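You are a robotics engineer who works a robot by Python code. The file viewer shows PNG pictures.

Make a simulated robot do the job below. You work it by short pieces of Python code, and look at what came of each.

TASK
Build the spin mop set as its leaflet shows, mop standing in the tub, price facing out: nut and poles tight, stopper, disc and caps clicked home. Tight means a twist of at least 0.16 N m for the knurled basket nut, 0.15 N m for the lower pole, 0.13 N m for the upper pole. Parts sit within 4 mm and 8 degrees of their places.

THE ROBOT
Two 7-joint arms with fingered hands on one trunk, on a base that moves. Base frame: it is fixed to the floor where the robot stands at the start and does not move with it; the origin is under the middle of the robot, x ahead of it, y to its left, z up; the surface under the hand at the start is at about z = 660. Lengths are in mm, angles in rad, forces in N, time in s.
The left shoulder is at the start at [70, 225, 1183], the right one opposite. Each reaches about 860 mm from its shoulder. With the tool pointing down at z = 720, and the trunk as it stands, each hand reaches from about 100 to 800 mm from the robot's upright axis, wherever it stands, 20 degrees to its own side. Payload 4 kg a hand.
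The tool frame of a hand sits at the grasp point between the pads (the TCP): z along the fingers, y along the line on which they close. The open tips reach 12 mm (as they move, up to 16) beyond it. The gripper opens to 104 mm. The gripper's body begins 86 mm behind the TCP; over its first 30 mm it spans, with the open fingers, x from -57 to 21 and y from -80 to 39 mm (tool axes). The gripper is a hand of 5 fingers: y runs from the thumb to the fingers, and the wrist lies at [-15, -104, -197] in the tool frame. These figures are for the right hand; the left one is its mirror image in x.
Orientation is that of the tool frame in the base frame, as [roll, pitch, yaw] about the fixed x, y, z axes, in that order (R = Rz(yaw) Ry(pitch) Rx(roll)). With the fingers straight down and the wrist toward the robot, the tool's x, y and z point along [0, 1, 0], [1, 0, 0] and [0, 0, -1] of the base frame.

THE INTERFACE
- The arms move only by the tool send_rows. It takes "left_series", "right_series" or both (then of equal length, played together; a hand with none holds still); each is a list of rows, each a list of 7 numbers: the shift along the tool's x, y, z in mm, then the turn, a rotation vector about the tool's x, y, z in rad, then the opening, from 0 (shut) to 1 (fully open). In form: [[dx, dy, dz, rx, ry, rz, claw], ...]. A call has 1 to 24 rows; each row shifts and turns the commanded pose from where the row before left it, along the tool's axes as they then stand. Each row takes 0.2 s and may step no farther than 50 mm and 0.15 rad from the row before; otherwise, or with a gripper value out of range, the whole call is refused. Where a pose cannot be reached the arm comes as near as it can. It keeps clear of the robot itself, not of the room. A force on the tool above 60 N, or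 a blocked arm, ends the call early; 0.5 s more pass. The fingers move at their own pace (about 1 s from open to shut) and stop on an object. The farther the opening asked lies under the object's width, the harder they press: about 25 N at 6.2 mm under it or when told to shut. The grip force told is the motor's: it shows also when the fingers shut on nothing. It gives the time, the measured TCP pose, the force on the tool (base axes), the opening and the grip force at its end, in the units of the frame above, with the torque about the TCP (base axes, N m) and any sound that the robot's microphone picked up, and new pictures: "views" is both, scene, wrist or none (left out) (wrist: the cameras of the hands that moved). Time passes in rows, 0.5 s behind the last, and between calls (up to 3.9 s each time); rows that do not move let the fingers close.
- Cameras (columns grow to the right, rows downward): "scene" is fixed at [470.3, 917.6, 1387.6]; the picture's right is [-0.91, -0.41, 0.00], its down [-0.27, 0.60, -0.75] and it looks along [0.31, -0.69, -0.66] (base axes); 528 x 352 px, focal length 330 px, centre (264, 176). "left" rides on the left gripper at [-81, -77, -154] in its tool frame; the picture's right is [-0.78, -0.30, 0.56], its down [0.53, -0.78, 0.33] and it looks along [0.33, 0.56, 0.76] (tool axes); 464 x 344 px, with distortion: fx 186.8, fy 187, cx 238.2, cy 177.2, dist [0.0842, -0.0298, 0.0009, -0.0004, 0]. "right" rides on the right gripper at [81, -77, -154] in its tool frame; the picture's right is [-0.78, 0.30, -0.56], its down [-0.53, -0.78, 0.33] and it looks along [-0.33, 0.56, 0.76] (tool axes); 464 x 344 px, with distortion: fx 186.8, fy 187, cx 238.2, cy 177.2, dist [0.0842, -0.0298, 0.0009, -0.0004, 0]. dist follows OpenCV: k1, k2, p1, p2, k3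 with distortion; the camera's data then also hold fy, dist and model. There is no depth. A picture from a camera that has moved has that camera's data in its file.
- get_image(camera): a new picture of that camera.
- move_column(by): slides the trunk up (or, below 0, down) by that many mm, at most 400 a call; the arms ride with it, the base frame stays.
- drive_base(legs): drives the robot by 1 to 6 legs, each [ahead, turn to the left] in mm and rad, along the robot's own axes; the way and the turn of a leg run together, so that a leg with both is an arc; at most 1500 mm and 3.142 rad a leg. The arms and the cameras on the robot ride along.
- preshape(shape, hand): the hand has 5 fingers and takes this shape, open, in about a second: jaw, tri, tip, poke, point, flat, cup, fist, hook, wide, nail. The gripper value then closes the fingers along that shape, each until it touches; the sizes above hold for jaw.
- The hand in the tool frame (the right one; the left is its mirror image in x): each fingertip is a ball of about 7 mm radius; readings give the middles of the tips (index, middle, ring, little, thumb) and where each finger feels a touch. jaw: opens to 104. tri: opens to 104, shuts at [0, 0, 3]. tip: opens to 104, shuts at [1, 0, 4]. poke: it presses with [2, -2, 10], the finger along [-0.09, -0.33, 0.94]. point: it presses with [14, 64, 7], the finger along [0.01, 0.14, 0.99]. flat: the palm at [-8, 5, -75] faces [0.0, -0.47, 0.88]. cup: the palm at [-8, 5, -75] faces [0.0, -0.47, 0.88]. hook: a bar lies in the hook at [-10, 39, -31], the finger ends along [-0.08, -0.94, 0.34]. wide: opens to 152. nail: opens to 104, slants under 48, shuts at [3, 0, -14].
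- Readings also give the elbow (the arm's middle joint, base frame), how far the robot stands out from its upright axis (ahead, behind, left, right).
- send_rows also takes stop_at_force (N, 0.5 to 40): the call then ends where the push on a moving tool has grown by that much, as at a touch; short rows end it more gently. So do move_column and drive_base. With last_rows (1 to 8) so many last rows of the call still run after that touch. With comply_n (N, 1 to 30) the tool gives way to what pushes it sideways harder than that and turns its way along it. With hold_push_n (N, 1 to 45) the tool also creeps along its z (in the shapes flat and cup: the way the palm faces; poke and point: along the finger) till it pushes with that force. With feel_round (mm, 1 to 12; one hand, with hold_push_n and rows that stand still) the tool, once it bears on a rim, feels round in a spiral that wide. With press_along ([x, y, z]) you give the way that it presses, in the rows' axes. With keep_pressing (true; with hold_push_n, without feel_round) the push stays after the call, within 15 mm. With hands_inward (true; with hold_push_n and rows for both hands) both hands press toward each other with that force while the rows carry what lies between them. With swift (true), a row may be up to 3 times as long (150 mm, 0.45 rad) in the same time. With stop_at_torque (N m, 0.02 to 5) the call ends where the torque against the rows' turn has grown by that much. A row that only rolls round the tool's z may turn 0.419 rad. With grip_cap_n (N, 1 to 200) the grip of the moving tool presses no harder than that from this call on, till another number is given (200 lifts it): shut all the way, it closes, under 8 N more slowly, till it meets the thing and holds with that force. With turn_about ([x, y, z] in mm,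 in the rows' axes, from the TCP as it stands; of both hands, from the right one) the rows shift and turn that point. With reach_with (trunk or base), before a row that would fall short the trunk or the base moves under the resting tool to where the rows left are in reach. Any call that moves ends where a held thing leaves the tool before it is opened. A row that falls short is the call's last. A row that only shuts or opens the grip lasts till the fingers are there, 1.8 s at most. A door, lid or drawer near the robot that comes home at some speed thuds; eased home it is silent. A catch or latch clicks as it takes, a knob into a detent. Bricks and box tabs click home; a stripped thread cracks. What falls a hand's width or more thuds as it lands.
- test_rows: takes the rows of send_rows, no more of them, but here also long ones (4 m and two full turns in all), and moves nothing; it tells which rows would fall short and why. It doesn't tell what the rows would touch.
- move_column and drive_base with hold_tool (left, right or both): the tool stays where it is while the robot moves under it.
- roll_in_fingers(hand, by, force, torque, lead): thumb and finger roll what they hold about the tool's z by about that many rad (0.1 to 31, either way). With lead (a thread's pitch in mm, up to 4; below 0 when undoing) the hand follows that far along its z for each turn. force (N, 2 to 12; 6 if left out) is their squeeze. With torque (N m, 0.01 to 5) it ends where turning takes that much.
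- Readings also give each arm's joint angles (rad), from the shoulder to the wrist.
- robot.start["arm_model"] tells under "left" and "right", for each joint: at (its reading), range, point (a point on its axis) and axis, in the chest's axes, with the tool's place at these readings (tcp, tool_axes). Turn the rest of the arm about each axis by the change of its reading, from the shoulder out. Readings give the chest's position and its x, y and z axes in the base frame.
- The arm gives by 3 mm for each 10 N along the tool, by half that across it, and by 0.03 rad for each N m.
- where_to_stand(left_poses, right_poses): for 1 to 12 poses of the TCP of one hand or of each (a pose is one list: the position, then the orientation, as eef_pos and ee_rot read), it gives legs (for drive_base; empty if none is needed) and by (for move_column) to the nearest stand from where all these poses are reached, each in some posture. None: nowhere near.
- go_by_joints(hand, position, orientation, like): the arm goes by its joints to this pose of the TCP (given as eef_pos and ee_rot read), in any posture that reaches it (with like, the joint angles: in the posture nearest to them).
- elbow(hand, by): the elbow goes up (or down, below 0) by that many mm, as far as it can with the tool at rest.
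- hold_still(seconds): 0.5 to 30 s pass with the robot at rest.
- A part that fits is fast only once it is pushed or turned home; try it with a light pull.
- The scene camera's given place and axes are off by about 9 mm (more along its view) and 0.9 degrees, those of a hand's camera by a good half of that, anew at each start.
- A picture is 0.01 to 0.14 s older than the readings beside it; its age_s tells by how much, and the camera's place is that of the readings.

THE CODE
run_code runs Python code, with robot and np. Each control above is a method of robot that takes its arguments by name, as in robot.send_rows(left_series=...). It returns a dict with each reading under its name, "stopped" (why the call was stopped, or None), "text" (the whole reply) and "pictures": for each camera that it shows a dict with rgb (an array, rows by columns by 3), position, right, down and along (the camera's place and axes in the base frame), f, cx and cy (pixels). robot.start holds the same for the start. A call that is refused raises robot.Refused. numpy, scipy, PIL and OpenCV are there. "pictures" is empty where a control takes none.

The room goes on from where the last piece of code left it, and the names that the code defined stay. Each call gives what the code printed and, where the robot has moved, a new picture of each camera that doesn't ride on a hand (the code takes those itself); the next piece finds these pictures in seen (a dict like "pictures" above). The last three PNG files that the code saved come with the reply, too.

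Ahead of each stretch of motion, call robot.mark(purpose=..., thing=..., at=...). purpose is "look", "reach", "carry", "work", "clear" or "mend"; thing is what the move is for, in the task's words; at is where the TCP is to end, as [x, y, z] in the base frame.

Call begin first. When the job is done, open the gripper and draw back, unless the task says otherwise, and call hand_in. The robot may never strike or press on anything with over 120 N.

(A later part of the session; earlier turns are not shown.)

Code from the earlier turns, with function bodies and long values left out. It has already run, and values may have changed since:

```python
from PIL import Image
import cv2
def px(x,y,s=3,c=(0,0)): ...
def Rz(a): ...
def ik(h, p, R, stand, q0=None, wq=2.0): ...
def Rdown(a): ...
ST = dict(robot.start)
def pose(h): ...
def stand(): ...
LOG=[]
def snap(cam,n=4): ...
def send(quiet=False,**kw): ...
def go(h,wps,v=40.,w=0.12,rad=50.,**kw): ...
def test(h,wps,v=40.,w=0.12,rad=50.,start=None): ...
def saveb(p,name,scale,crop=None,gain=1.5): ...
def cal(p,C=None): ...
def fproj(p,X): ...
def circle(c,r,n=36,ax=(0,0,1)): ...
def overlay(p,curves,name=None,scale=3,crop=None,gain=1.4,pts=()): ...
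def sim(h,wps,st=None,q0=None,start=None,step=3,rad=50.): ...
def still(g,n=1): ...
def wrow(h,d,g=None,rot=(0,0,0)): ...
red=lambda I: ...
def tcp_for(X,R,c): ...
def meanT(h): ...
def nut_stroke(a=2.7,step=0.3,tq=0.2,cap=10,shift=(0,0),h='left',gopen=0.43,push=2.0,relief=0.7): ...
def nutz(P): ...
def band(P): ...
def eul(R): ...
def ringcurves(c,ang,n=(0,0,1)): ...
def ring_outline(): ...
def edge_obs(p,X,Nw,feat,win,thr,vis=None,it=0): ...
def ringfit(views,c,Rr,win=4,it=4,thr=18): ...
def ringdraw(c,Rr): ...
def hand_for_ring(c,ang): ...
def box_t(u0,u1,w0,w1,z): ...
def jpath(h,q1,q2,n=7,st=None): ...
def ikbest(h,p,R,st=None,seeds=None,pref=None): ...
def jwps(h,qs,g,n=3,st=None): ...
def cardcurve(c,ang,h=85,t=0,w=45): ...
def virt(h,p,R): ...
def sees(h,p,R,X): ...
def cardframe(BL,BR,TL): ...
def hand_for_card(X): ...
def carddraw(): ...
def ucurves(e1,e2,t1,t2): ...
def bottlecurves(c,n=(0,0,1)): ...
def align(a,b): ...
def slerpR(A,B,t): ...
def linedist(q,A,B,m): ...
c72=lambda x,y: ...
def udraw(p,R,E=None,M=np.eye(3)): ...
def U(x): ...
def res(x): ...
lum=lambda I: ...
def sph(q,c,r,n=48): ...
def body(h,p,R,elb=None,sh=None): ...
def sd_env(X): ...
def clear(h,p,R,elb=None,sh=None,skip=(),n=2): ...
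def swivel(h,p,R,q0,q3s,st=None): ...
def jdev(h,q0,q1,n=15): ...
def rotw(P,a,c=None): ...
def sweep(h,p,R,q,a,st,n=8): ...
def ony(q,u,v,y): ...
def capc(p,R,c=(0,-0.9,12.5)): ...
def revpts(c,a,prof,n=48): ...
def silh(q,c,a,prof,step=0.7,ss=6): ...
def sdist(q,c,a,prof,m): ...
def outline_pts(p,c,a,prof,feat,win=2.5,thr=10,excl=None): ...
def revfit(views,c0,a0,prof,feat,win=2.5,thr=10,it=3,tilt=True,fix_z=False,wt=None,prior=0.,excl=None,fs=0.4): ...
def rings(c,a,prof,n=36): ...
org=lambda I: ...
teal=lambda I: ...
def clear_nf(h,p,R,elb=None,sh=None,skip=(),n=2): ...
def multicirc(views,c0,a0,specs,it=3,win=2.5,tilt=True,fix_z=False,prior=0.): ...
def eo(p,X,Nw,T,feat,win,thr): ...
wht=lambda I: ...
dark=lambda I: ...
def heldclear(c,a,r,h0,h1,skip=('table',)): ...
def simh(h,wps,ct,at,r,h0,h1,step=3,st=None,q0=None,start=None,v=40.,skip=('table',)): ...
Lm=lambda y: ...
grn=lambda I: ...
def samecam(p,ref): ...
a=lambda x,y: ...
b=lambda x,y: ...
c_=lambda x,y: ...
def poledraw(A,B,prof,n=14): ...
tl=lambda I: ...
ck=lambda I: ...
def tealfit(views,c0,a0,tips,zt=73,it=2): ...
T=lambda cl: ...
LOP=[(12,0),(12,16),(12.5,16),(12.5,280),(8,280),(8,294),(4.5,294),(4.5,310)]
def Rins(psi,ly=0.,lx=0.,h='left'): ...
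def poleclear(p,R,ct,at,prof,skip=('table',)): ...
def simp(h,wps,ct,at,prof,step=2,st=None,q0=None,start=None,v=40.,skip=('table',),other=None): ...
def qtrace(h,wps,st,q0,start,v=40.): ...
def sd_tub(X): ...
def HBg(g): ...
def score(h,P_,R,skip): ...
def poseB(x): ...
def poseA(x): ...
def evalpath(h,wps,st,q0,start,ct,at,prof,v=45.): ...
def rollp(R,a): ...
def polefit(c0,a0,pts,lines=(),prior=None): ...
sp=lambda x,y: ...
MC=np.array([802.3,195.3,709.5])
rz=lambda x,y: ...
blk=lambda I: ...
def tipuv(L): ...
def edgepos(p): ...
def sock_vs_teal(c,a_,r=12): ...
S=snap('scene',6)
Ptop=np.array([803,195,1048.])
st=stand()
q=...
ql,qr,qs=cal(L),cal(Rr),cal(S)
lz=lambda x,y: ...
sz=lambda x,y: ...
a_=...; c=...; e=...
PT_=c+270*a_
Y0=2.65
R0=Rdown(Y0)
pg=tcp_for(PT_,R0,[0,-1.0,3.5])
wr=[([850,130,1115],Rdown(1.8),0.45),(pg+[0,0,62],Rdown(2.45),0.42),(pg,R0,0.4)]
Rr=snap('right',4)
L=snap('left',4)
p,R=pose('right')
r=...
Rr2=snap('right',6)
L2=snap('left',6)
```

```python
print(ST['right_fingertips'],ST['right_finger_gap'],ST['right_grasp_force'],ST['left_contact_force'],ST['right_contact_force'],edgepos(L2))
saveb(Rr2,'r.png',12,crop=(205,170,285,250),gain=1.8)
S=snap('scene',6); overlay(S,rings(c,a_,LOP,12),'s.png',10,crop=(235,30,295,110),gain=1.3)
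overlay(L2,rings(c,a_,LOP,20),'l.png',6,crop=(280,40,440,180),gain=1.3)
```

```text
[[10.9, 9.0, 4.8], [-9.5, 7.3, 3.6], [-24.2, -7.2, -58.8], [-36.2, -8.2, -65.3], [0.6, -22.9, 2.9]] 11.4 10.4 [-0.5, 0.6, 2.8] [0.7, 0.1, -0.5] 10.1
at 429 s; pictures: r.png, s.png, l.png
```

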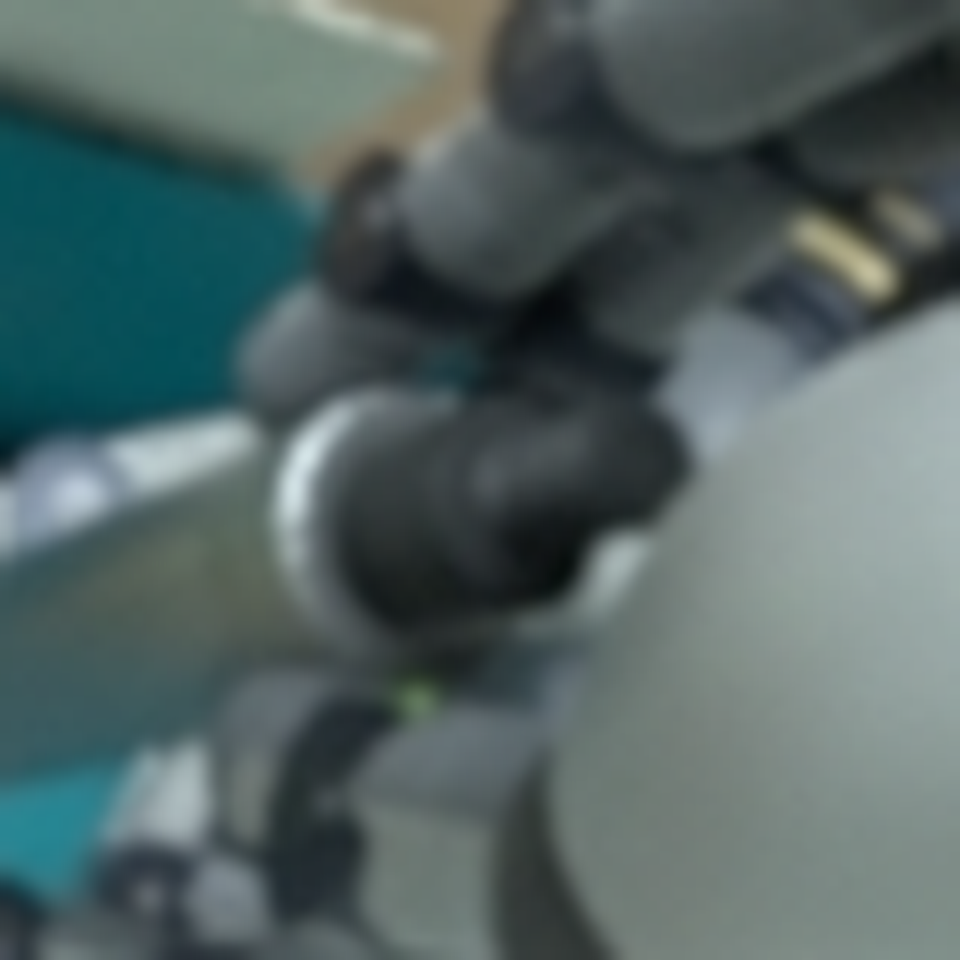

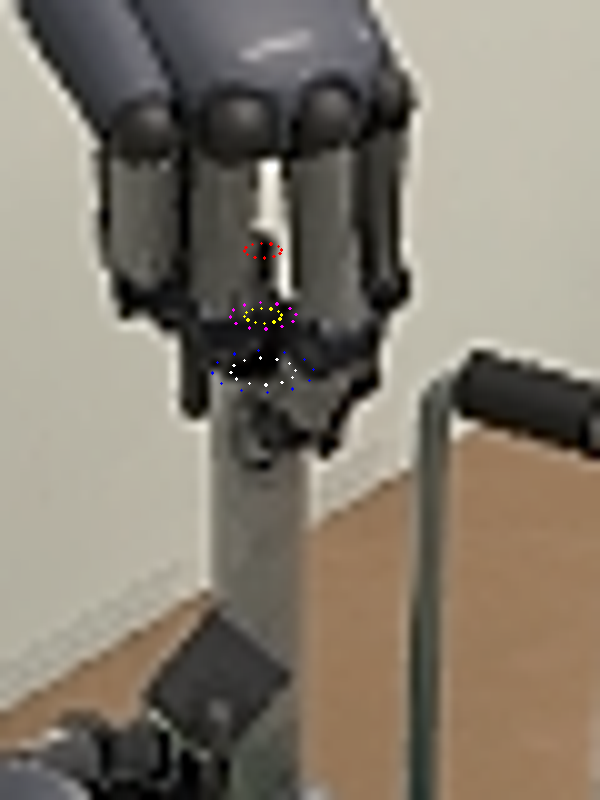

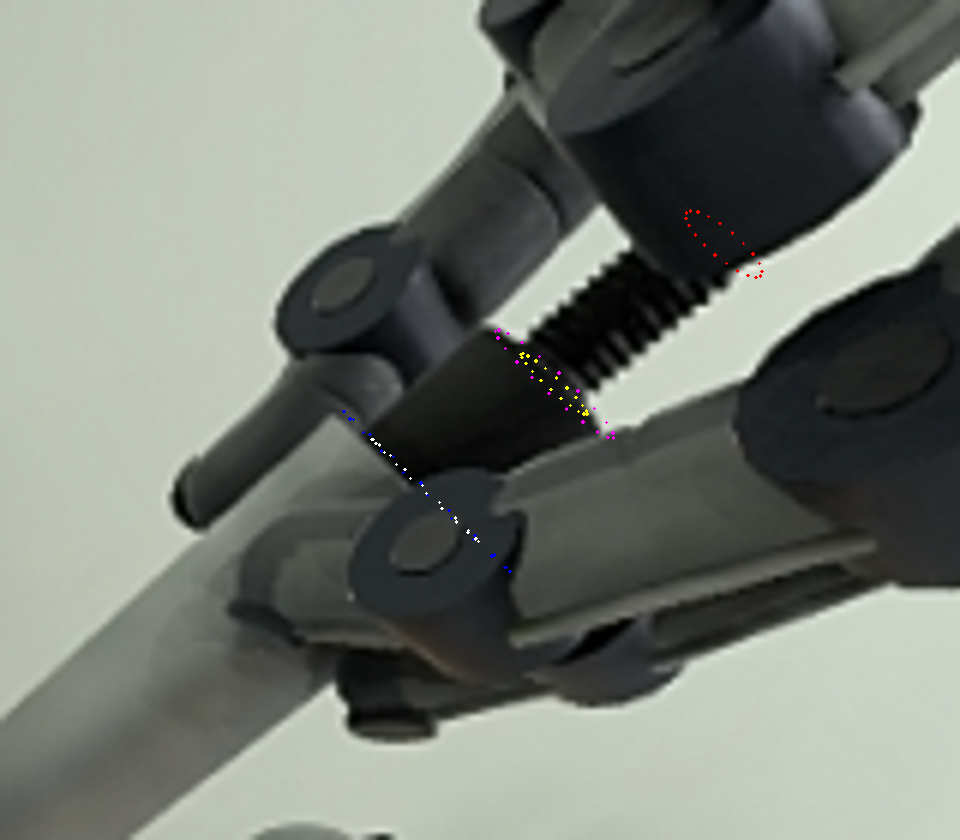

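```python
def turnc(a,step,g,c=(0,-1.0)):
    n=int(np.ceil(abs(a)/step)); d=a/n; c=np.r_[c,0]; s=c-Rz(d)@c
    return [[float(s[0]),float(s[1]),0,0,0,d,g]]*n
def gripcentre(h):
    T=np.array(ST[h+'_fingertips'])[[0,1,4],:2]; A=2*(T[1:]-T[0]); b=(T[1:]**2).sum(1)-(T[0]**2).sum(); c=np.linalg.solve(A,b); return c,np.linalg.norm(T[0]-c)
robot.mark(purpose='work',thing='lower pole',at=[803.,196.,1040.])
r=send(left=[wrow('left',[0,0,1.0],0.36)],quiet=True); cR,rR=gripcentre('right'); print(cR,rR,ST['right_grasp_force'],ST['right_contact_force'],ST['left_contact_force'])
La=snap('left',6)
ST.pop('heard',None)
r=send(right=turnc(2.5,0.2,0.0,cR),hold_push_n=3,stop_at_torque=0.2); print(r.get('heard'),gripcentre('right'))
Lb=snap('left',6); Rr=snap('right',4); print(La['id'],Lb['id'],Rr['id'])
A=overlay(La,[],None,8,crop=(105,240,205,344),gain=1.9); B=overlay(Lb,[],None,8,crop=(105,240,205,344),gain=1.9)
im=Image.new('RGB',(A.width*2,A.height)); im.paste(A,(0,0)); im.paste(B,(A.width,0)); im.save('l.png'); saveb(Lb,'l2.png',2,gain=1.3)
```

```text
[ 2.09 -6.36] 16.6074440119719 11.1 [-0.6, -0.3, 0.2] [0.3, 0.3, 0.5]
t=433.1 stopped=None
 right p=[ 812.3  192.7 1046.4] yaw=0.147 z=[0.008, 0.001, -1.0] F=[-0.4, 0.1, 2.9] T=[0.0, -0.02, 0.01] gap=8.9 gf=15.0 elbow=[659.7, -118.7, 1121.0] q=[0.76, 0.09, -1.17, 1.9, 0.18, -1.77, 1.09]
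 right_touch: [[7.1, 4.9, 5.3], [-7.0, 1.5, 3.8], -, -, [0.5, -18.0, 3.5]] | right joints allow a turn about the tool's z of: [0.349, -4.014]
None (array([ 1.12, -6.04]), np.float64(16.35428856416099))
262 263 264
at 433 s; pictures: scene, l.png, l2.png
```

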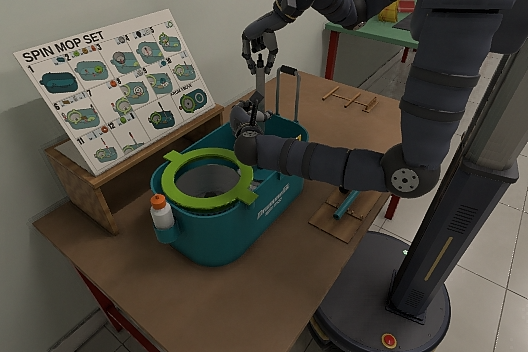

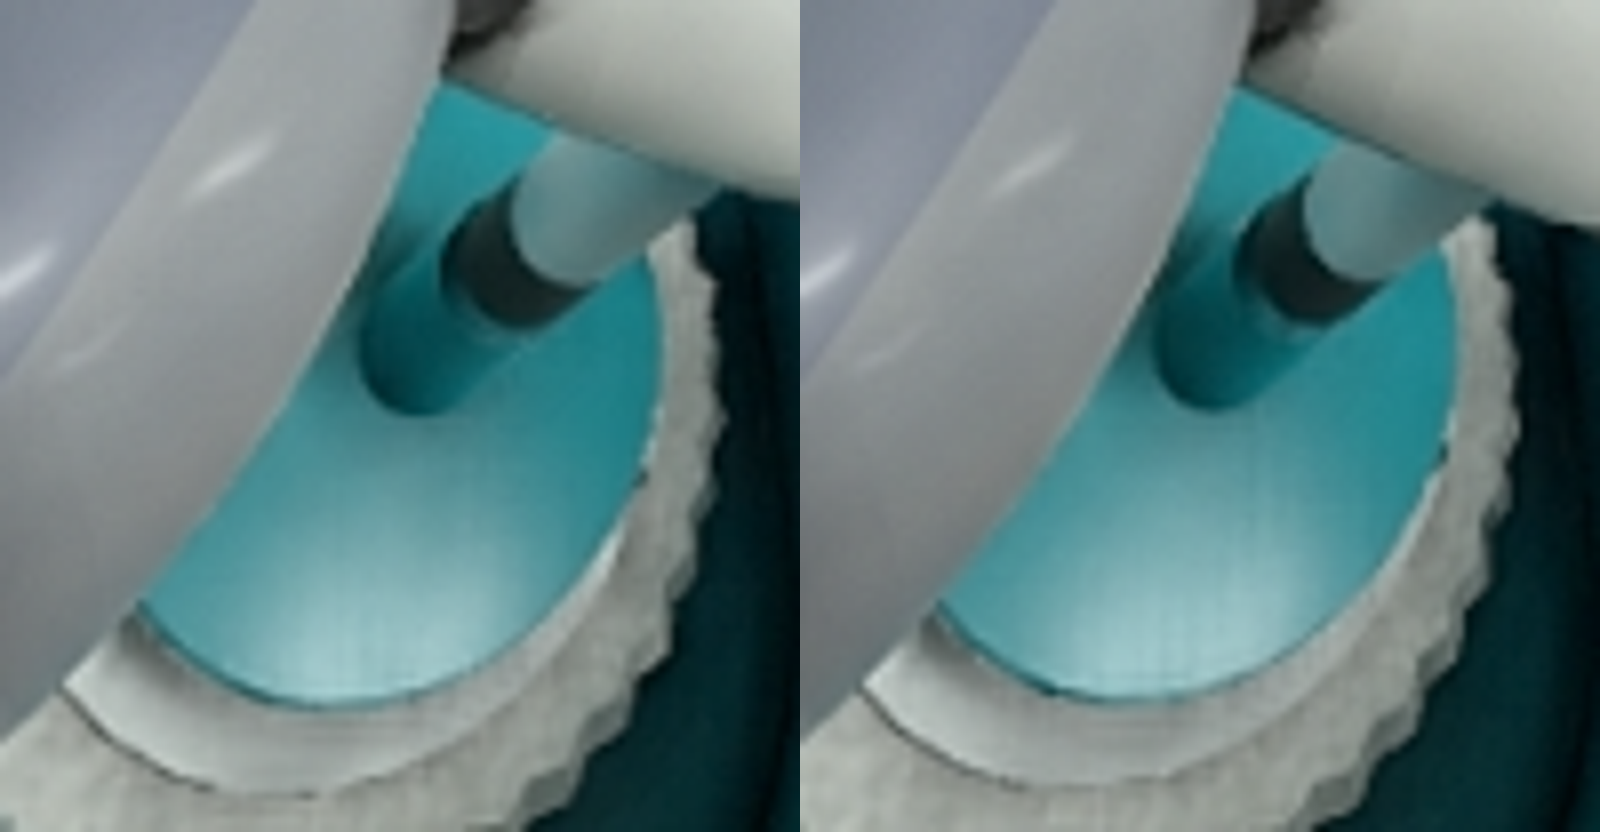

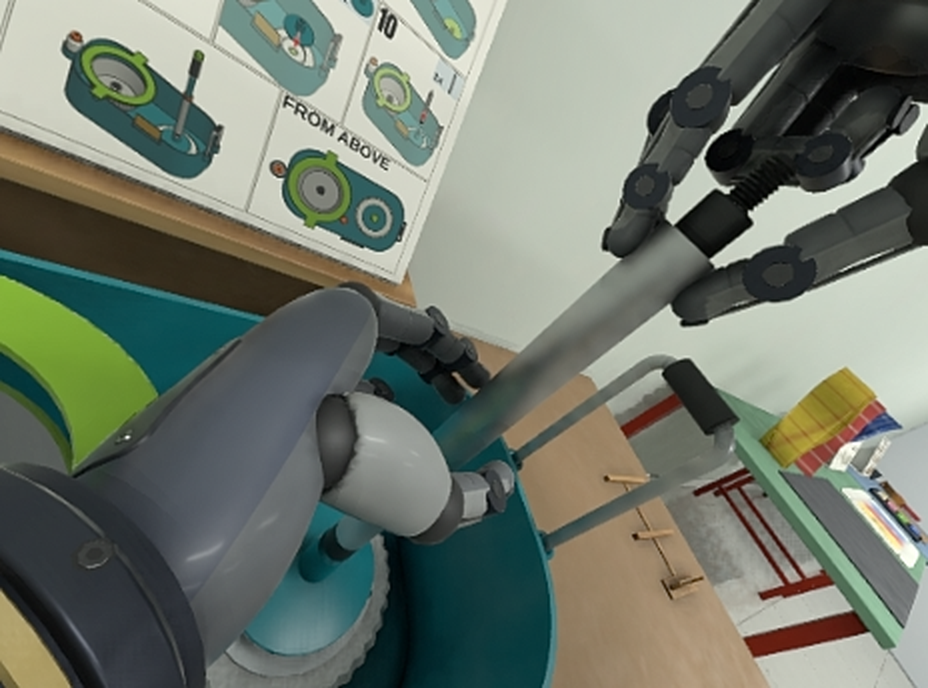

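```python
cR,rR=gripcentre('right')
r=send(right=[[0,0,-1.0,0,0,0,0.2],[float(cR[0])*0.5,float(cR[1]+1)*0.5,0,0,0,0,0.3],[float(cR[0])*0.5,float(cR[1]+1)*0.5,0,0,0,0,0.38]])
Lc=snap('left',6); Rr=snap('right',4)
A=overlay(Lb,[],None,4,crop=(140,40,420,320),gain=1.4); B=overlay(Lc,[],None,4,crop=(140,40,420,320),gain=1.4)
Image.blend(A,B,0.5).save('l.png'); print(ST['left_contact_force'],ST.get('left_touch') if 'left_touch' in r else None)
saveb(Rr,'r.png',8,crop=(190,160,300,260),gain=1.8)
```

```text
t=434.2 stopped=None
 right p=[ 807.3  192.6 1045.9] yaw=0.151 z=[0.005, -0.001, -1.0] F=[0.7, -0.4, 0.3] T=[0.0, 0.0, 0.02] gap=39.4 gf=0.1 elbow=[657.4, -118.0, 1119.0] q=[0.76, 0.09, -1.18, 1.92, 0.18, -1.78, 1.09]
 right joints allow a turn about the tool's z of: [0.349, -4.189]
[-0.2, 0.0, 0.4] None
at 434 s; pictures: scene, l.png, r.png
```

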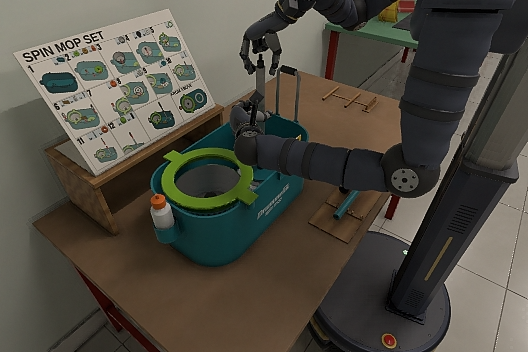

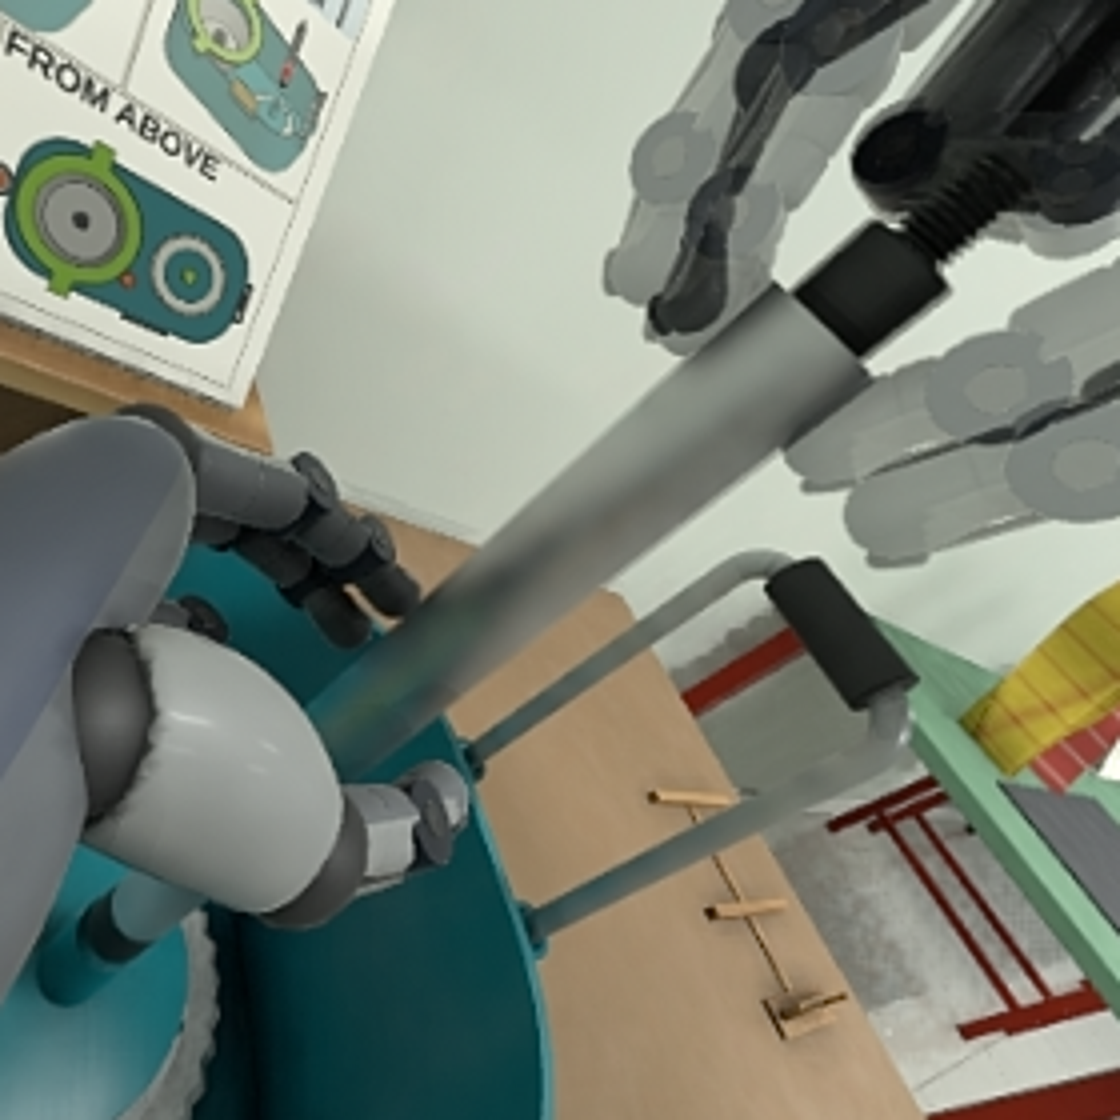

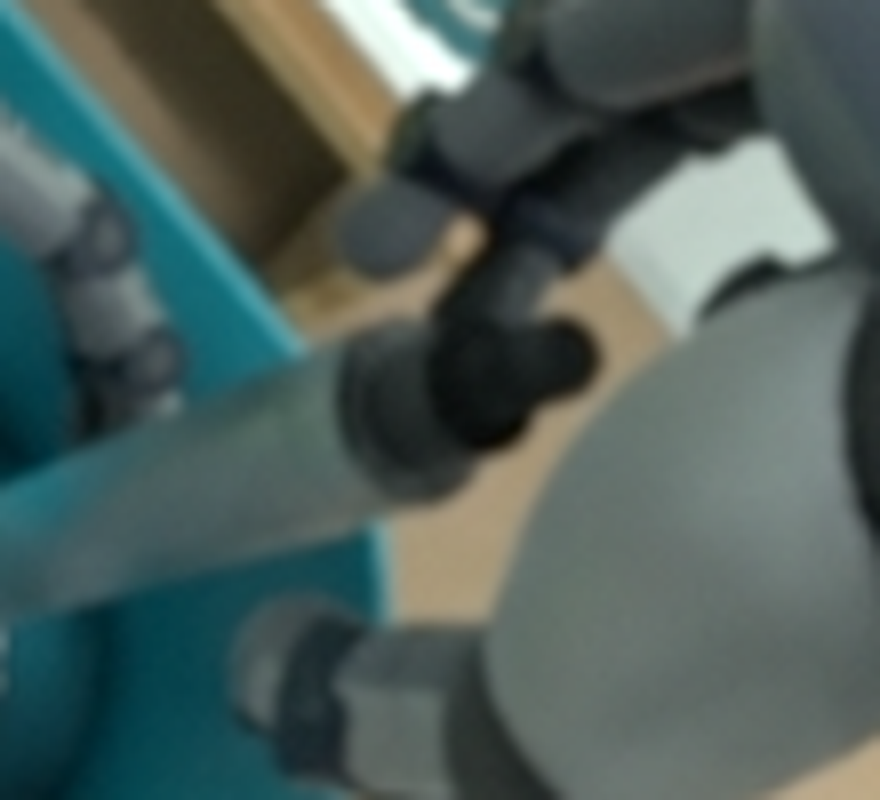

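```python
def fringe(v,c=None):
    c=MC if c is None else c
    X=circle(np.r_[c[:2],697],79.5,720); uv=fproj(cal(v),X).astype(np.float32); I=cv2.remap(np.asarray(v['rgb'],np.float32)[...,0],uv[None,:,0],uv[None,:,1],cv2.INTER_LINEAR)[0]
    return I,uv
REFL=Lc
def mopdiff(v,ref):
    A=np.asarray(v['rgb'],float)[300:344,120:200,0]; B=np.asarray(ref['rgb'],float)[300:344,120:200,0]
    A=A-cv2.GaussianBlur(A,(0,0),2); B=B-cv2.GaussianBlur(B,(0,0),2); return round(float((A*B).sum()/np.sqrt((A*A).sum()*(B*B).sum())),2)
def topstroke(h,a=2.5,cap=15,tq=0.2,gopen=0.38,push=3,step=0.28,opened=False):
    pre=[]
    if not opened:
        c,_=gripcentre(h); d=np.clip((c-[0,-1])*0.8,-5,5)
        pre=[[0,0,-1.2,0,0,0,0.26],[float(d[0]),float(d[1]),0,0,0,0,gopen]]
    ra=send(**{h:pre+turnc(-a,0.38,gopen)+[[0,0,0,0,0,0,0.0]]},grip_cap_n=cap,quiet=True)
    c,rr=gripcentre(h); p,R=pose(h)
    print(' grip',ra['stopped'],'z %.1f'%p[2],'c',c.round(1),'r %.1f'%rr,'gf',ST[h+'_grasp_force'],'axis',(p+R@np.r_[c,0])[:2].round(1))
    if ra['stopped'] or 'out of reach' in ra['text']: print(ra['text'][-300:]); return ra
    ST.pop('heard',None)
    r=send(**{h:turnc(a,step,0.0,c)},hold_push_n=push,stop_at_torque=tq,quiet=True); p,R=pose(h)
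    print(' turn',r['stopped'],'t',ST['time_s'],'z %.1f'%p[2],'yaw %.2f'%np.arctan2(R[1,1],R[0,1]),'F',ST[h+'_contact_force'],'T',ST[h+'_wrist_torque'],'gf',ST[h+'_grasp_force'],r.get('heard'),ST[h+'_joint angles'])
    if 'out of reach' in r['text']: print(r['text'][-300:])
    return r
prev=Lc
for k in range(3):
    r=topstroke('right',opened=(k==0)); Lk=snap('left',4); print('  mop same:',mopdiff(Lk,prev)); prev=Lk
    if r['stopped']: break
A=overlay(Lc,[],None,8,crop=(105,240,205,344),gain=1.9); B=overlay(Lk,[],None,8,crop=(105,240,205,344),gain=1.9)
im=Image.new('RGB',(A.width*2,A.height)); im.paste(A,(0,0)); im.paste(B,(A.width,0)); im.save('l.png')
```

```text
grip None z 1045.9 c [-2.4 -1.3] r 19.1 gf 4.4 axis [807.6 195.2]
 turn None t 439.8 z 1045.1 yaw 0.15 F [-1.1, -0.6, 3.1] T [-0.03, 0.05, 0.04] gf 15.5 None [0.761, 0.079, -1.178, 1.902, 0.18, -1.77, 1.1]
  mop same: 0.48
 grip None z 1043.2 c [-1.5  1.9] r 17.3 gf 10.5 axis [808.  198.1]
 turn None t 445.5 z 1042.3 yaw 0.15 F [-1.3, -0.3, 1.8] T [-0.01, 0.03, -0.02] gf 15.3 None [0.759, 0.077, -1.183, 1.906, 0.178, -1.775, 1.107]
  mop same: 0.67
 grip None z 1043.2 c [ 1.  -2.3] r 17.6 gf 10.6 axis [807.3 195.6]
 turn None t 451.2 z 1042.4 yaw 0.15 F [0.5, -0.6, 3.0] T [0.02, -0.02, -0.01] gf 14.8 None [0.771, 0.084, -1.185, 1.895, 0.195, -1.77, 1.108]
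  mop same: 0.89
at 451 s; pictures: scene, l.png
```

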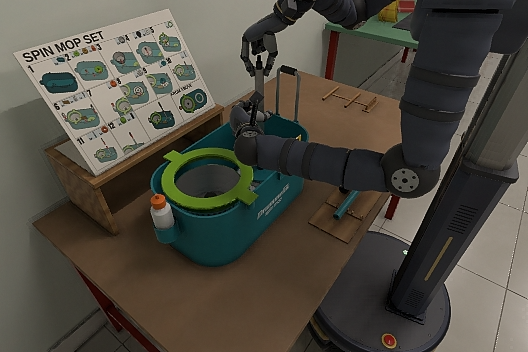

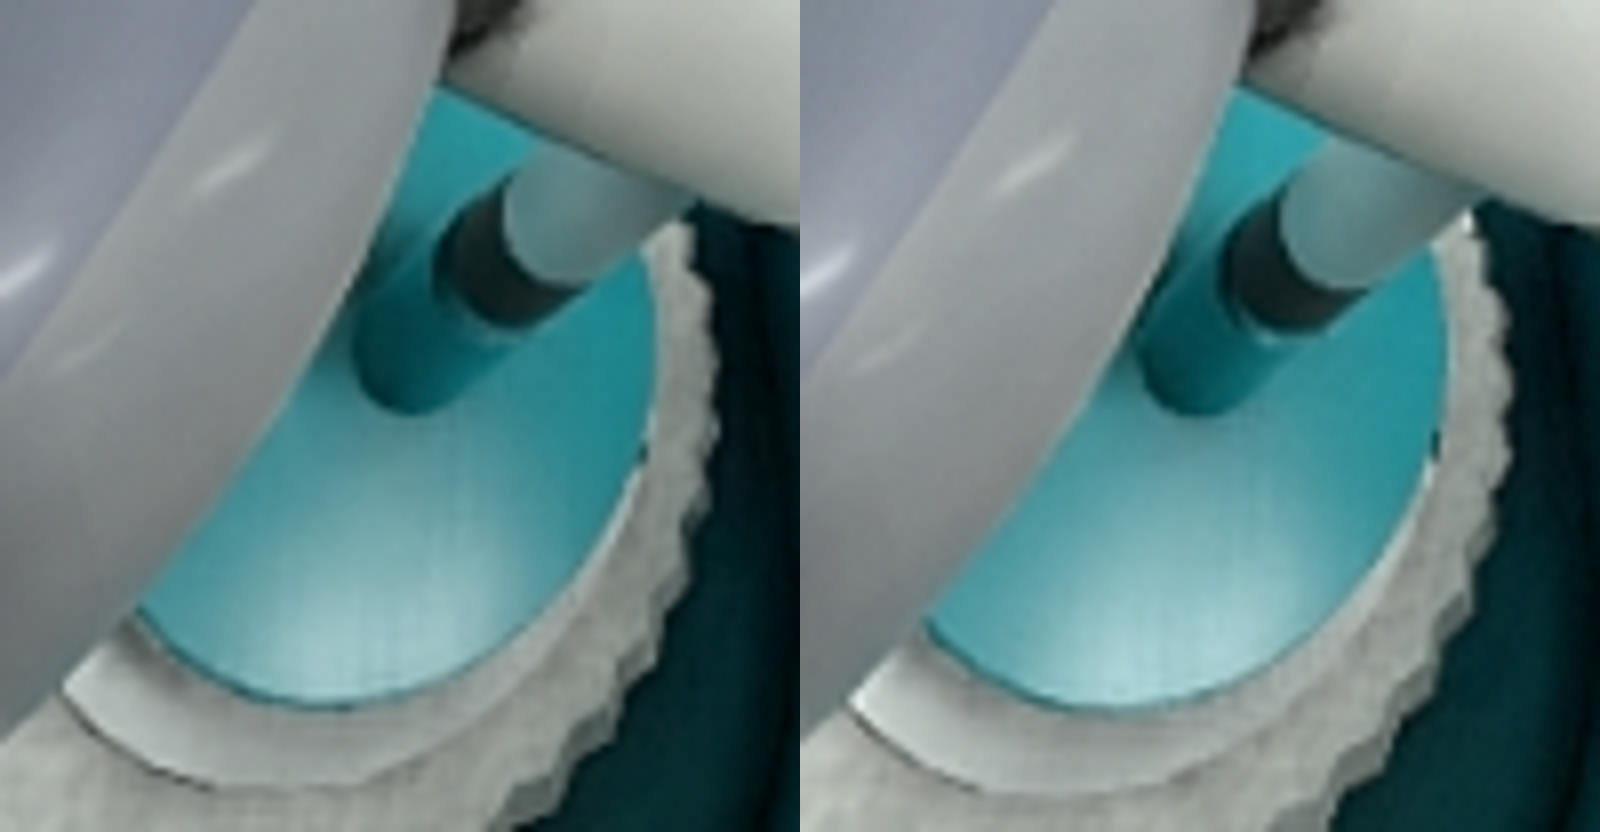

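```python
LREF=Lc
def topz(v,xy=(805,195.5),z0=1040,z1=1066):
    q=cal(samecam(v,LREF)); z=np.arange(z0,z1,0.1); d=q['position'][:2]-xy; d/=np.linalg.norm(d); t=np.array([-d[1],d[0]]); I=0
    for k in (-3,0,3):
        X=np.c_[np.tile(np.array(xy)+k*t,(len(z),1)),z]; uv=fproj(q,X).astype(np.float32); I=I+cv2.remap(lum(np.asarray(v['rgb'],np.float32)),uv[None,:,0],uv[None,:,1],cv2.INTER_CUBIC)[0]
    g=I[:-12]-I[12:]; return round(float(z[g.argmax()]+0.6),1)
print([(v['id'],topz(v)) for v in LOG[254:] if v['cam']=='left'])
for k in range(3):
    r=topstroke('right'); Lk=snap('left',4); print('  mop same:',mopdiff(Lk,prev),'top',topz(Lk)); prev=Lk
    if r['stopped']: break
A=overlay(LOG[Lk['id']-1],[],None,8,crop=(105,240,205,344),gain=1.9); B=overlay(Lk,[],None,8,crop=(105,240,205,344),gain=1.9)
im=Image.new('RGB',(A.width*2,A.height)); im.paste(A,(0,0)); im.paste(B,(A.width,0)); im.save('l.png')
```

```text
[(254, 1053.6), (258, 1053.6), (260, 1052.9), (262, 1052.8), (263, 1051.8), (265, 1051.8), (267, 1051.4), (268, 1050.9), (269, 1050.1)]
 grip None z 1041.6 c [ 1.4 -0.8] r 17.8 gf 15.2 axis [807.7 195.8]
 turn None t 457.1 z 1041.7 yaw 0.15 F [-1.1, 0.6, 3.5] T [-0.01, 0.03, 0.04] gf 15.0 None [0.77, 0.094, -1.19, 1.906, 0.195, -1.765, 1.114]
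  mop same: 0.73 top 1049.1
 grip None z 1041.1 c [-1.   0.2] r 17.2 gf 9.9 axis [806.4 197.6]
 turn None t 463.0 z 1039.3 yaw 0.14 F [-0.5, 0.1, 1.6] T [0.03, -0.02, -0.02] gf 14.8 None [0.768, 0.082, -1.194, 1.897, 0.188, -1.77, 1.121]
  mop same: 0.96 top 1048.6
 grip None z 1041.2 c [-0.7 -1.8] r 17.7 gf 9.4 axis [806.  196.8]
 turn None t 469.1 z 1040.7 yaw 0.14 F [-1.0, 0.1, 3.1] T [0.03, 0.01, 0.01] gf 14.8 None [0.777, 0.086, -1.197, 1.892, 0.199, -1.763, 1.126]
  mop same: 0.77 top 1048.3
at 469 s; pictures: scene, l.png
```

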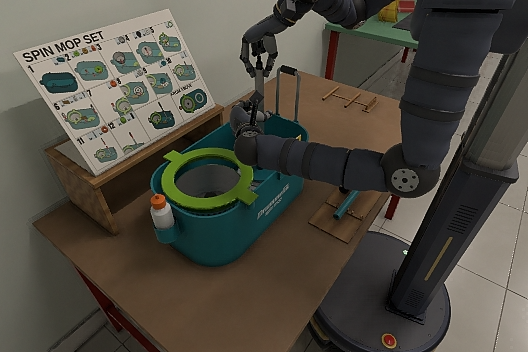

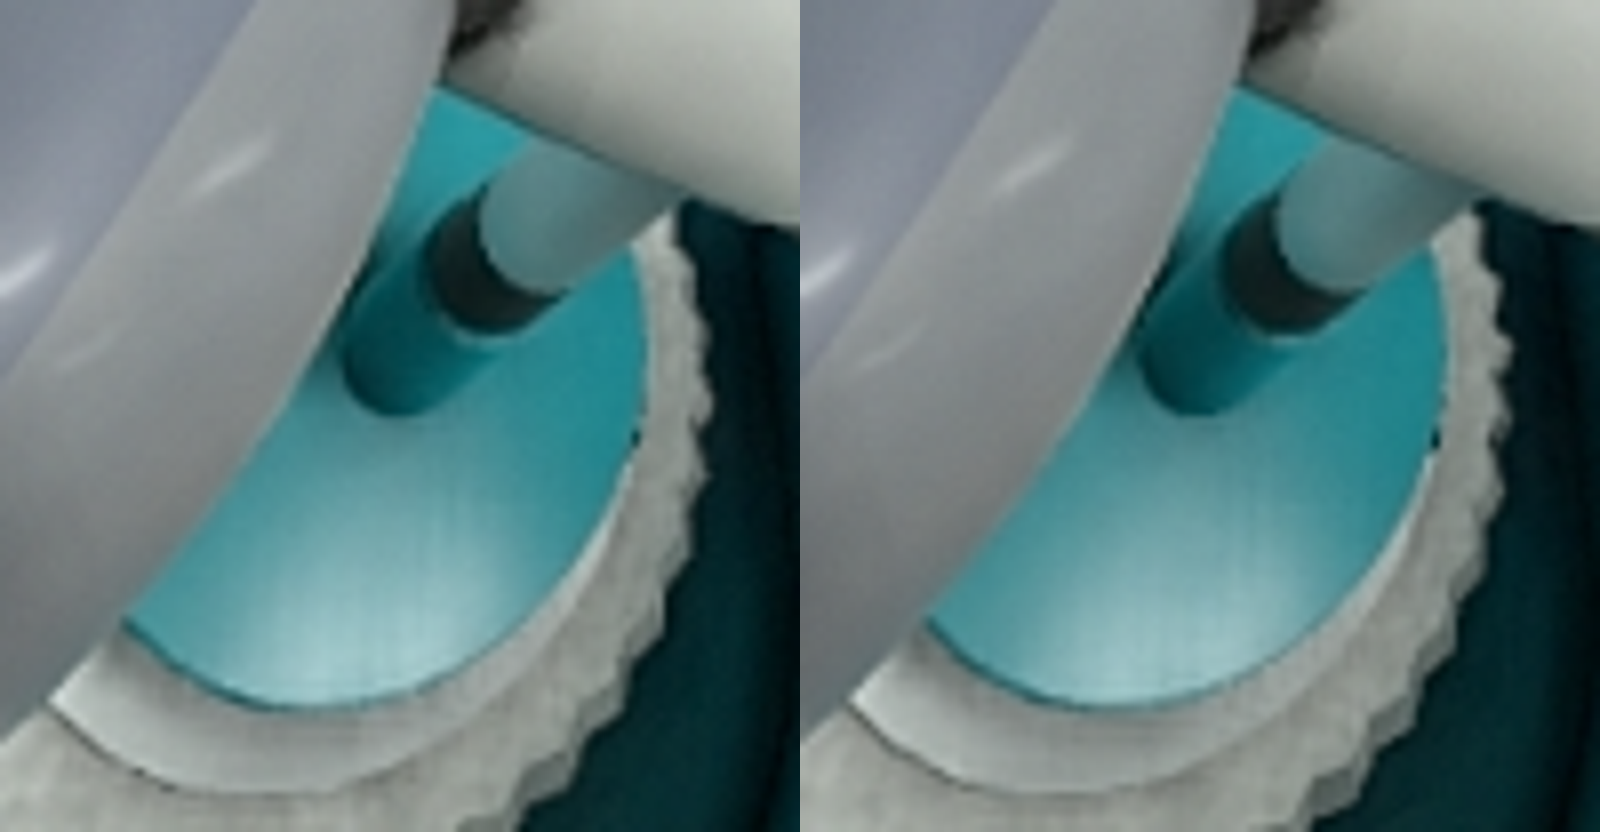

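```python
print(pose('right'),pose('left'))
```

```text
(array([ 808.8,  197.1, 1040.7]), array([[-0.14,  0.99, -0.  ],
       [ 0.99,  0.14,  0.01],
       [ 0.01, -0.  , -1.  ]])) (array([803.6, 200.3, 937.2]), array([[ 0.04,  0.99, -0.14],
       [ 0.24, -0.15, -0.96],
       [-0.97,  0.  , -0.25]]))
at 469 s; pictures: none, as the robot has not moved
```

```python
S=snap('scene',6); Lk=snap('left',6); Rk=snap('right',6)
saveb(S,'s.png',2,gain=1.1); saveb(Lk,'l.png',2); saveb(Rk,'r.png',2)
print(S['id'],Lk['id'],Rk['id'],topz(Lk))
print({k:ST[k] for k in ST if 'right' in k and k!='pictures'})
```

```text
273 274 275 1048.3
{'right_eef_pos': [808.8, 197.1, 1040.7], 'right_ee_rot': [-3.141, -0.006, 1.711], 'right_contact_force': [-1.0, 0.1, 3.1], 'right_wrist_torque': [0.03, 0.01, 0.01], 'right_finger_gap': 15.9, 'right_grasp_force': 14.8, 'right_shape': 'tri', 'right_fingertips': [[9.0, 11.6, 3.7], [-9.2, 13.0, 2.9], [-26.2, -3.6, -65.1], [-36.8, -6.2, -70.1], [1.3, -18.1, 2.9]], 'right_joint angles': [0.777, 0.086, -1.197, 1.892, 0.199, -1.763, 1.126], 'right_elbow': [660.7, -120.4, 1123.0], "right joints allow a turn about the tool's z of": [0.349, -4.014], 'right_mean force': [-0.16, 0.02, 0.1], 'right_touch': [[7.9, 9.8, 4.4], [-6.0, 9.3, 2.4], None, None, [-1.5, -13.2, 3.0]], 'stopped in row 7 (right hand)': "the force on the tool changed by as much as was asked; the commanded pose now lies on the row's line, as far along as the tool got", 'stopped in row 13 (right hand)': "the force on the tool changed by as much as was asked; the commanded pose now lies on the row's line, as far along as the tool got", 'stopped in row 8 (right hand)': "the force on the tool changed by as much as was asked; the commanded pose now lies on the row's line, as far along as the tool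 got", 'stopped in row 3 (right hand)': 'the held thing left the tool; the commanded pose is now the measured one', 'stopped in row 16 (right hand)': "the force on the tool changed by as much as was asked; the commanded pose now lies on the row's line, as far along as the tool got", 'right hand out of reach, approached as far as the arm can': "row 3 (row 3: the arm would meet the robot's body; short by 30.0 mm and 0.017 rad)", 'stopped in row 6 (right hand)': "the force on the tool changed by as much as was asked; the commanded pose now lies on the row's line, as far along as the tool got", 'stopped in row 10 (right hand)': "the force on the tool changed by as much as was asked; the commanded pose now lies on the row's line, as far along as the tool got", 'stopped in row 4 (right hand)': "the force on the tool changed by as much as was asked; the commanded pose now lies on the row's line, as far along as the tool got"}
at 469 s; pictures: s.png, l.png, r.png
```

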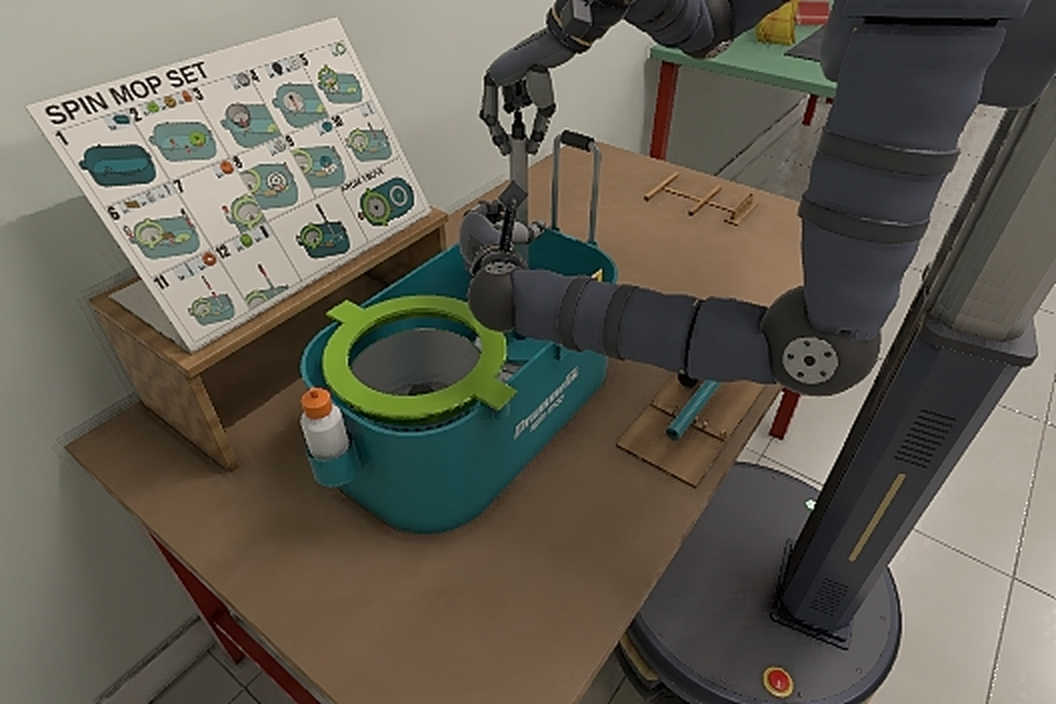

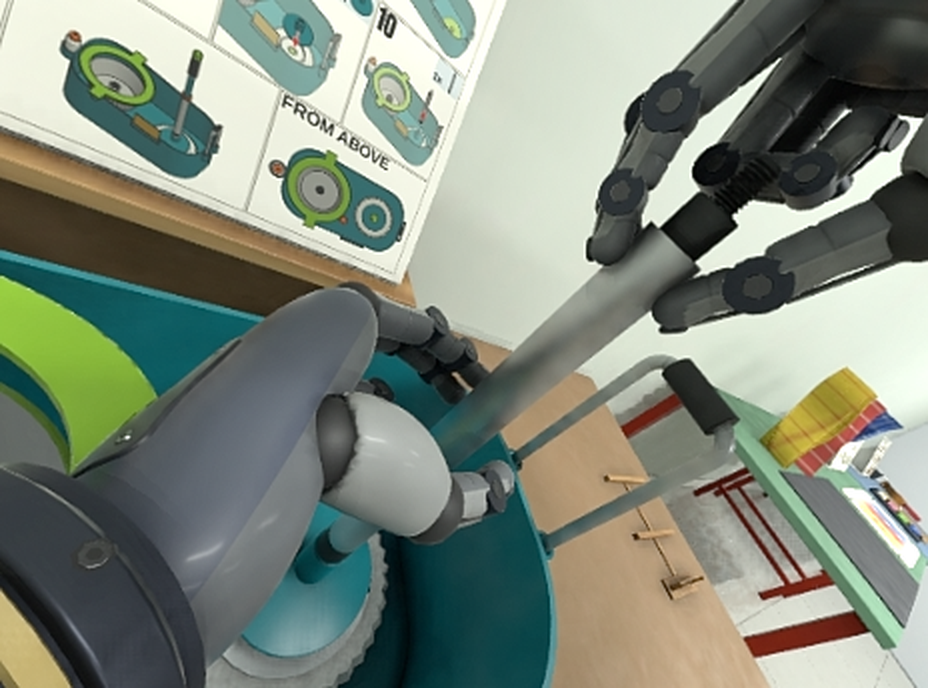

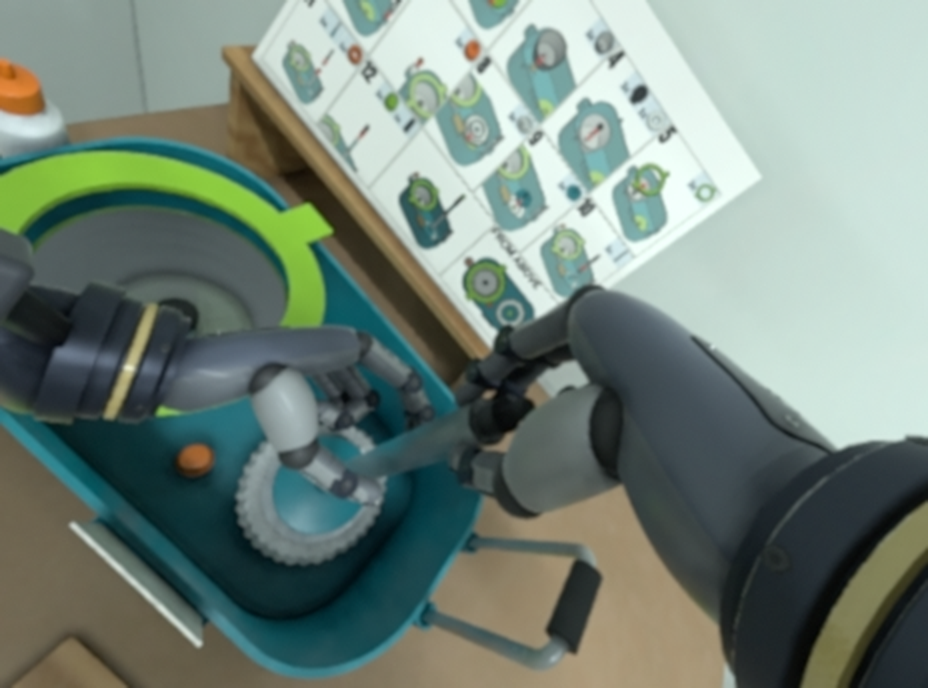

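```python
from PIL import Image
ids=[p['id'] for p in LOG if p['cam']=='left' and p['id']>=262]
print([(i,LOG[i]['t'],topz(LOG[i])) for i in ids])
tiles=[]
for i in ids[-6:]:
    a=np.asarray(LOG[i]['rgb'])[245:344,110:210]
    a=np.clip(255*(a/255.*1.6)**0.85,0,255).astype(np.uint8)
    tiles.append(cv2.resize(a,None,fx=4,fy=4,interpolation=cv2.INTER_CUBIC))
while len(tiles)<6: tiles.append(np.zeros_like(tiles[0]))
Image.fromarray(np.vstack([np.hstack(tiles[:3]),np.hstack(tiles[3:])])).save('z.png')
```

```text
[(262, 429.9, 1052.8), (263, 433.1, 1051.8), (265, 434.2, 1051.8), (267, 439.8, 1051.4), (268, 445.5, 1050.9), (269, 451.2, 1050.1), (270, 457.1, 1049.1), (271, 463.0, 1048.6), (272, 469.1, 1048.3), (274, 469.1, 1048.3)]
at 469 s; pictures: z.png
```

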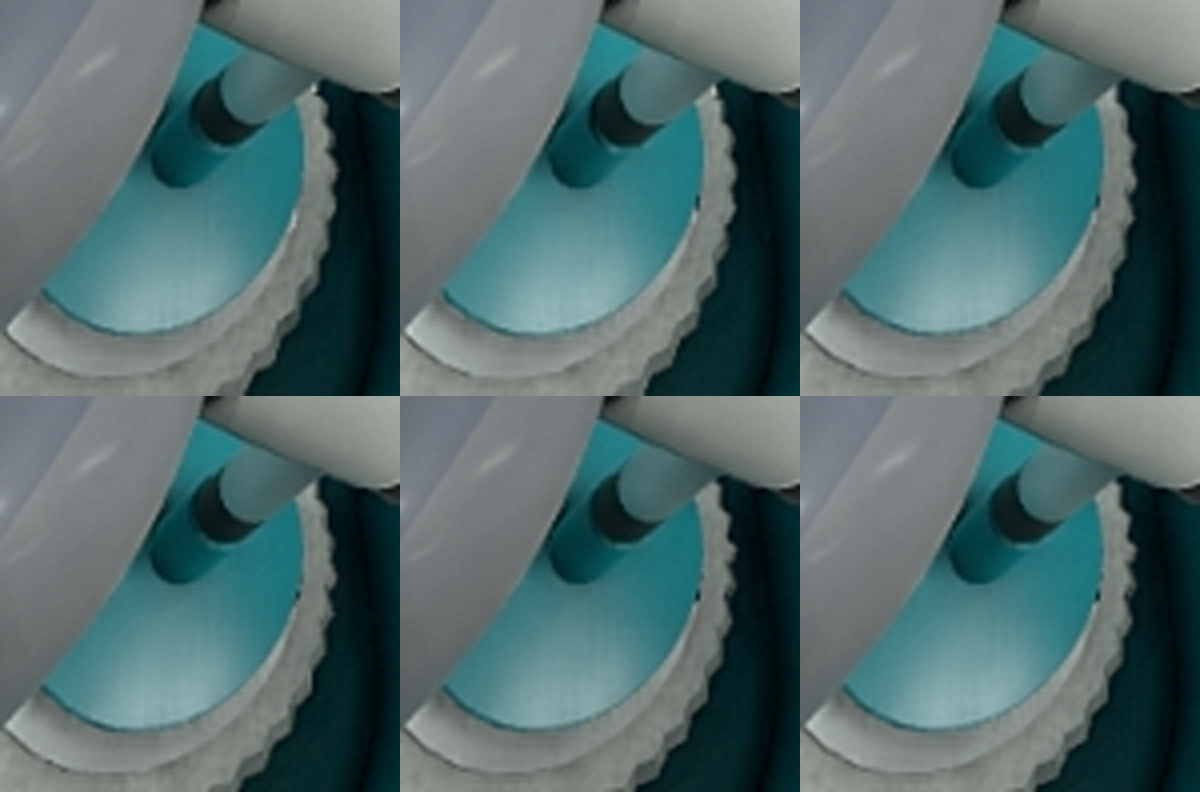

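```python
robot.mark(purpose='work',thing='lower pole',at=[807,197,1040])
prev=Lk
r=topstroke('right',a=2.5,cap=22,tq=0.2,gopen=0.38,push=3,step=0.25)
Lk=snap('left',6); print(Lk['id'],topz(Lk),mopdiff(Lk,prev))
def jointtile(v):
    a=np.asarray(v['rgb'])[245:344,110:210]
    a=np.clip(255*(a/255.*1.6)**0.85,0,255).astype(np.uint8)
    return cv2.resize(a,None,fx=5,fy=5,interpolation=cv2.INTER_CUBIC)
Image.fromarray(np.hstack([jointtile(prev),jointtile(Lk)])).save('z.png')
```

```text
grip None z 1039.0 c [-0.2  0.3] r 16.9 gf 16.1 axis [806.1 197.8]
 turn None t 475.1 z 1038.3 yaw 0.14 F [0.1, -1.1, 3.1] T [-0.02, -0.03, -0.02] gf 22.0 None [0.77, 0.089, -1.201, 1.901, 0.192, -1.759, 1.126]
276 1047.5 0.96
at 475 s; pictures: scene, z.png
```

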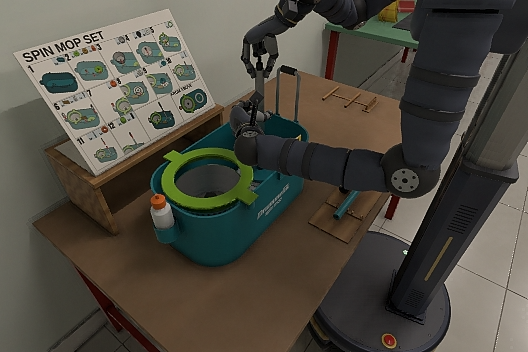

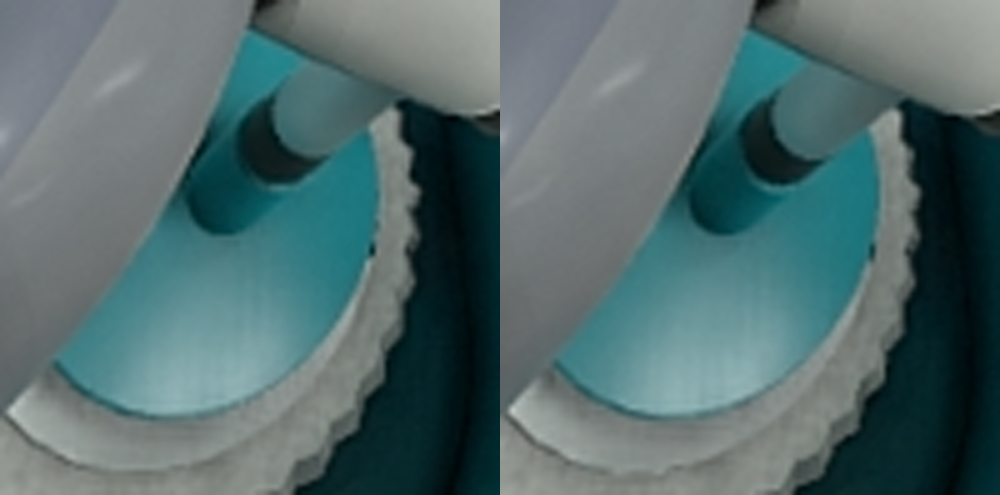

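```python
prev=Lk
r=topstroke('right',a=2.5,cap=22,tq=0.2,gopen=0.38,push=3,step=0.25)
Lk=snap('left',6); print(Lk['id'],topz(Lk),mopdiff(Lk,prev))
Image.fromarray(np.hstack([jointtile(prev),jointtile(Lk)])).save('z.png')
```

```text
grip None z 1038.3 c [-0.6 -1.6] r 17.5 gf 15.8 axis [807.4 197.1]
 turn None t 481.6 z 1037.0 yaw 0.14 F [-0.4, 0.5, 1.8] T [-0.03, -0.03, 0.01] gf 22.3 None [0.768, 0.086, -1.201, 1.894, 0.185, -1.756, 1.124]
277 1047.0 0.68
at 482 s; pictures: scene, z.png
```

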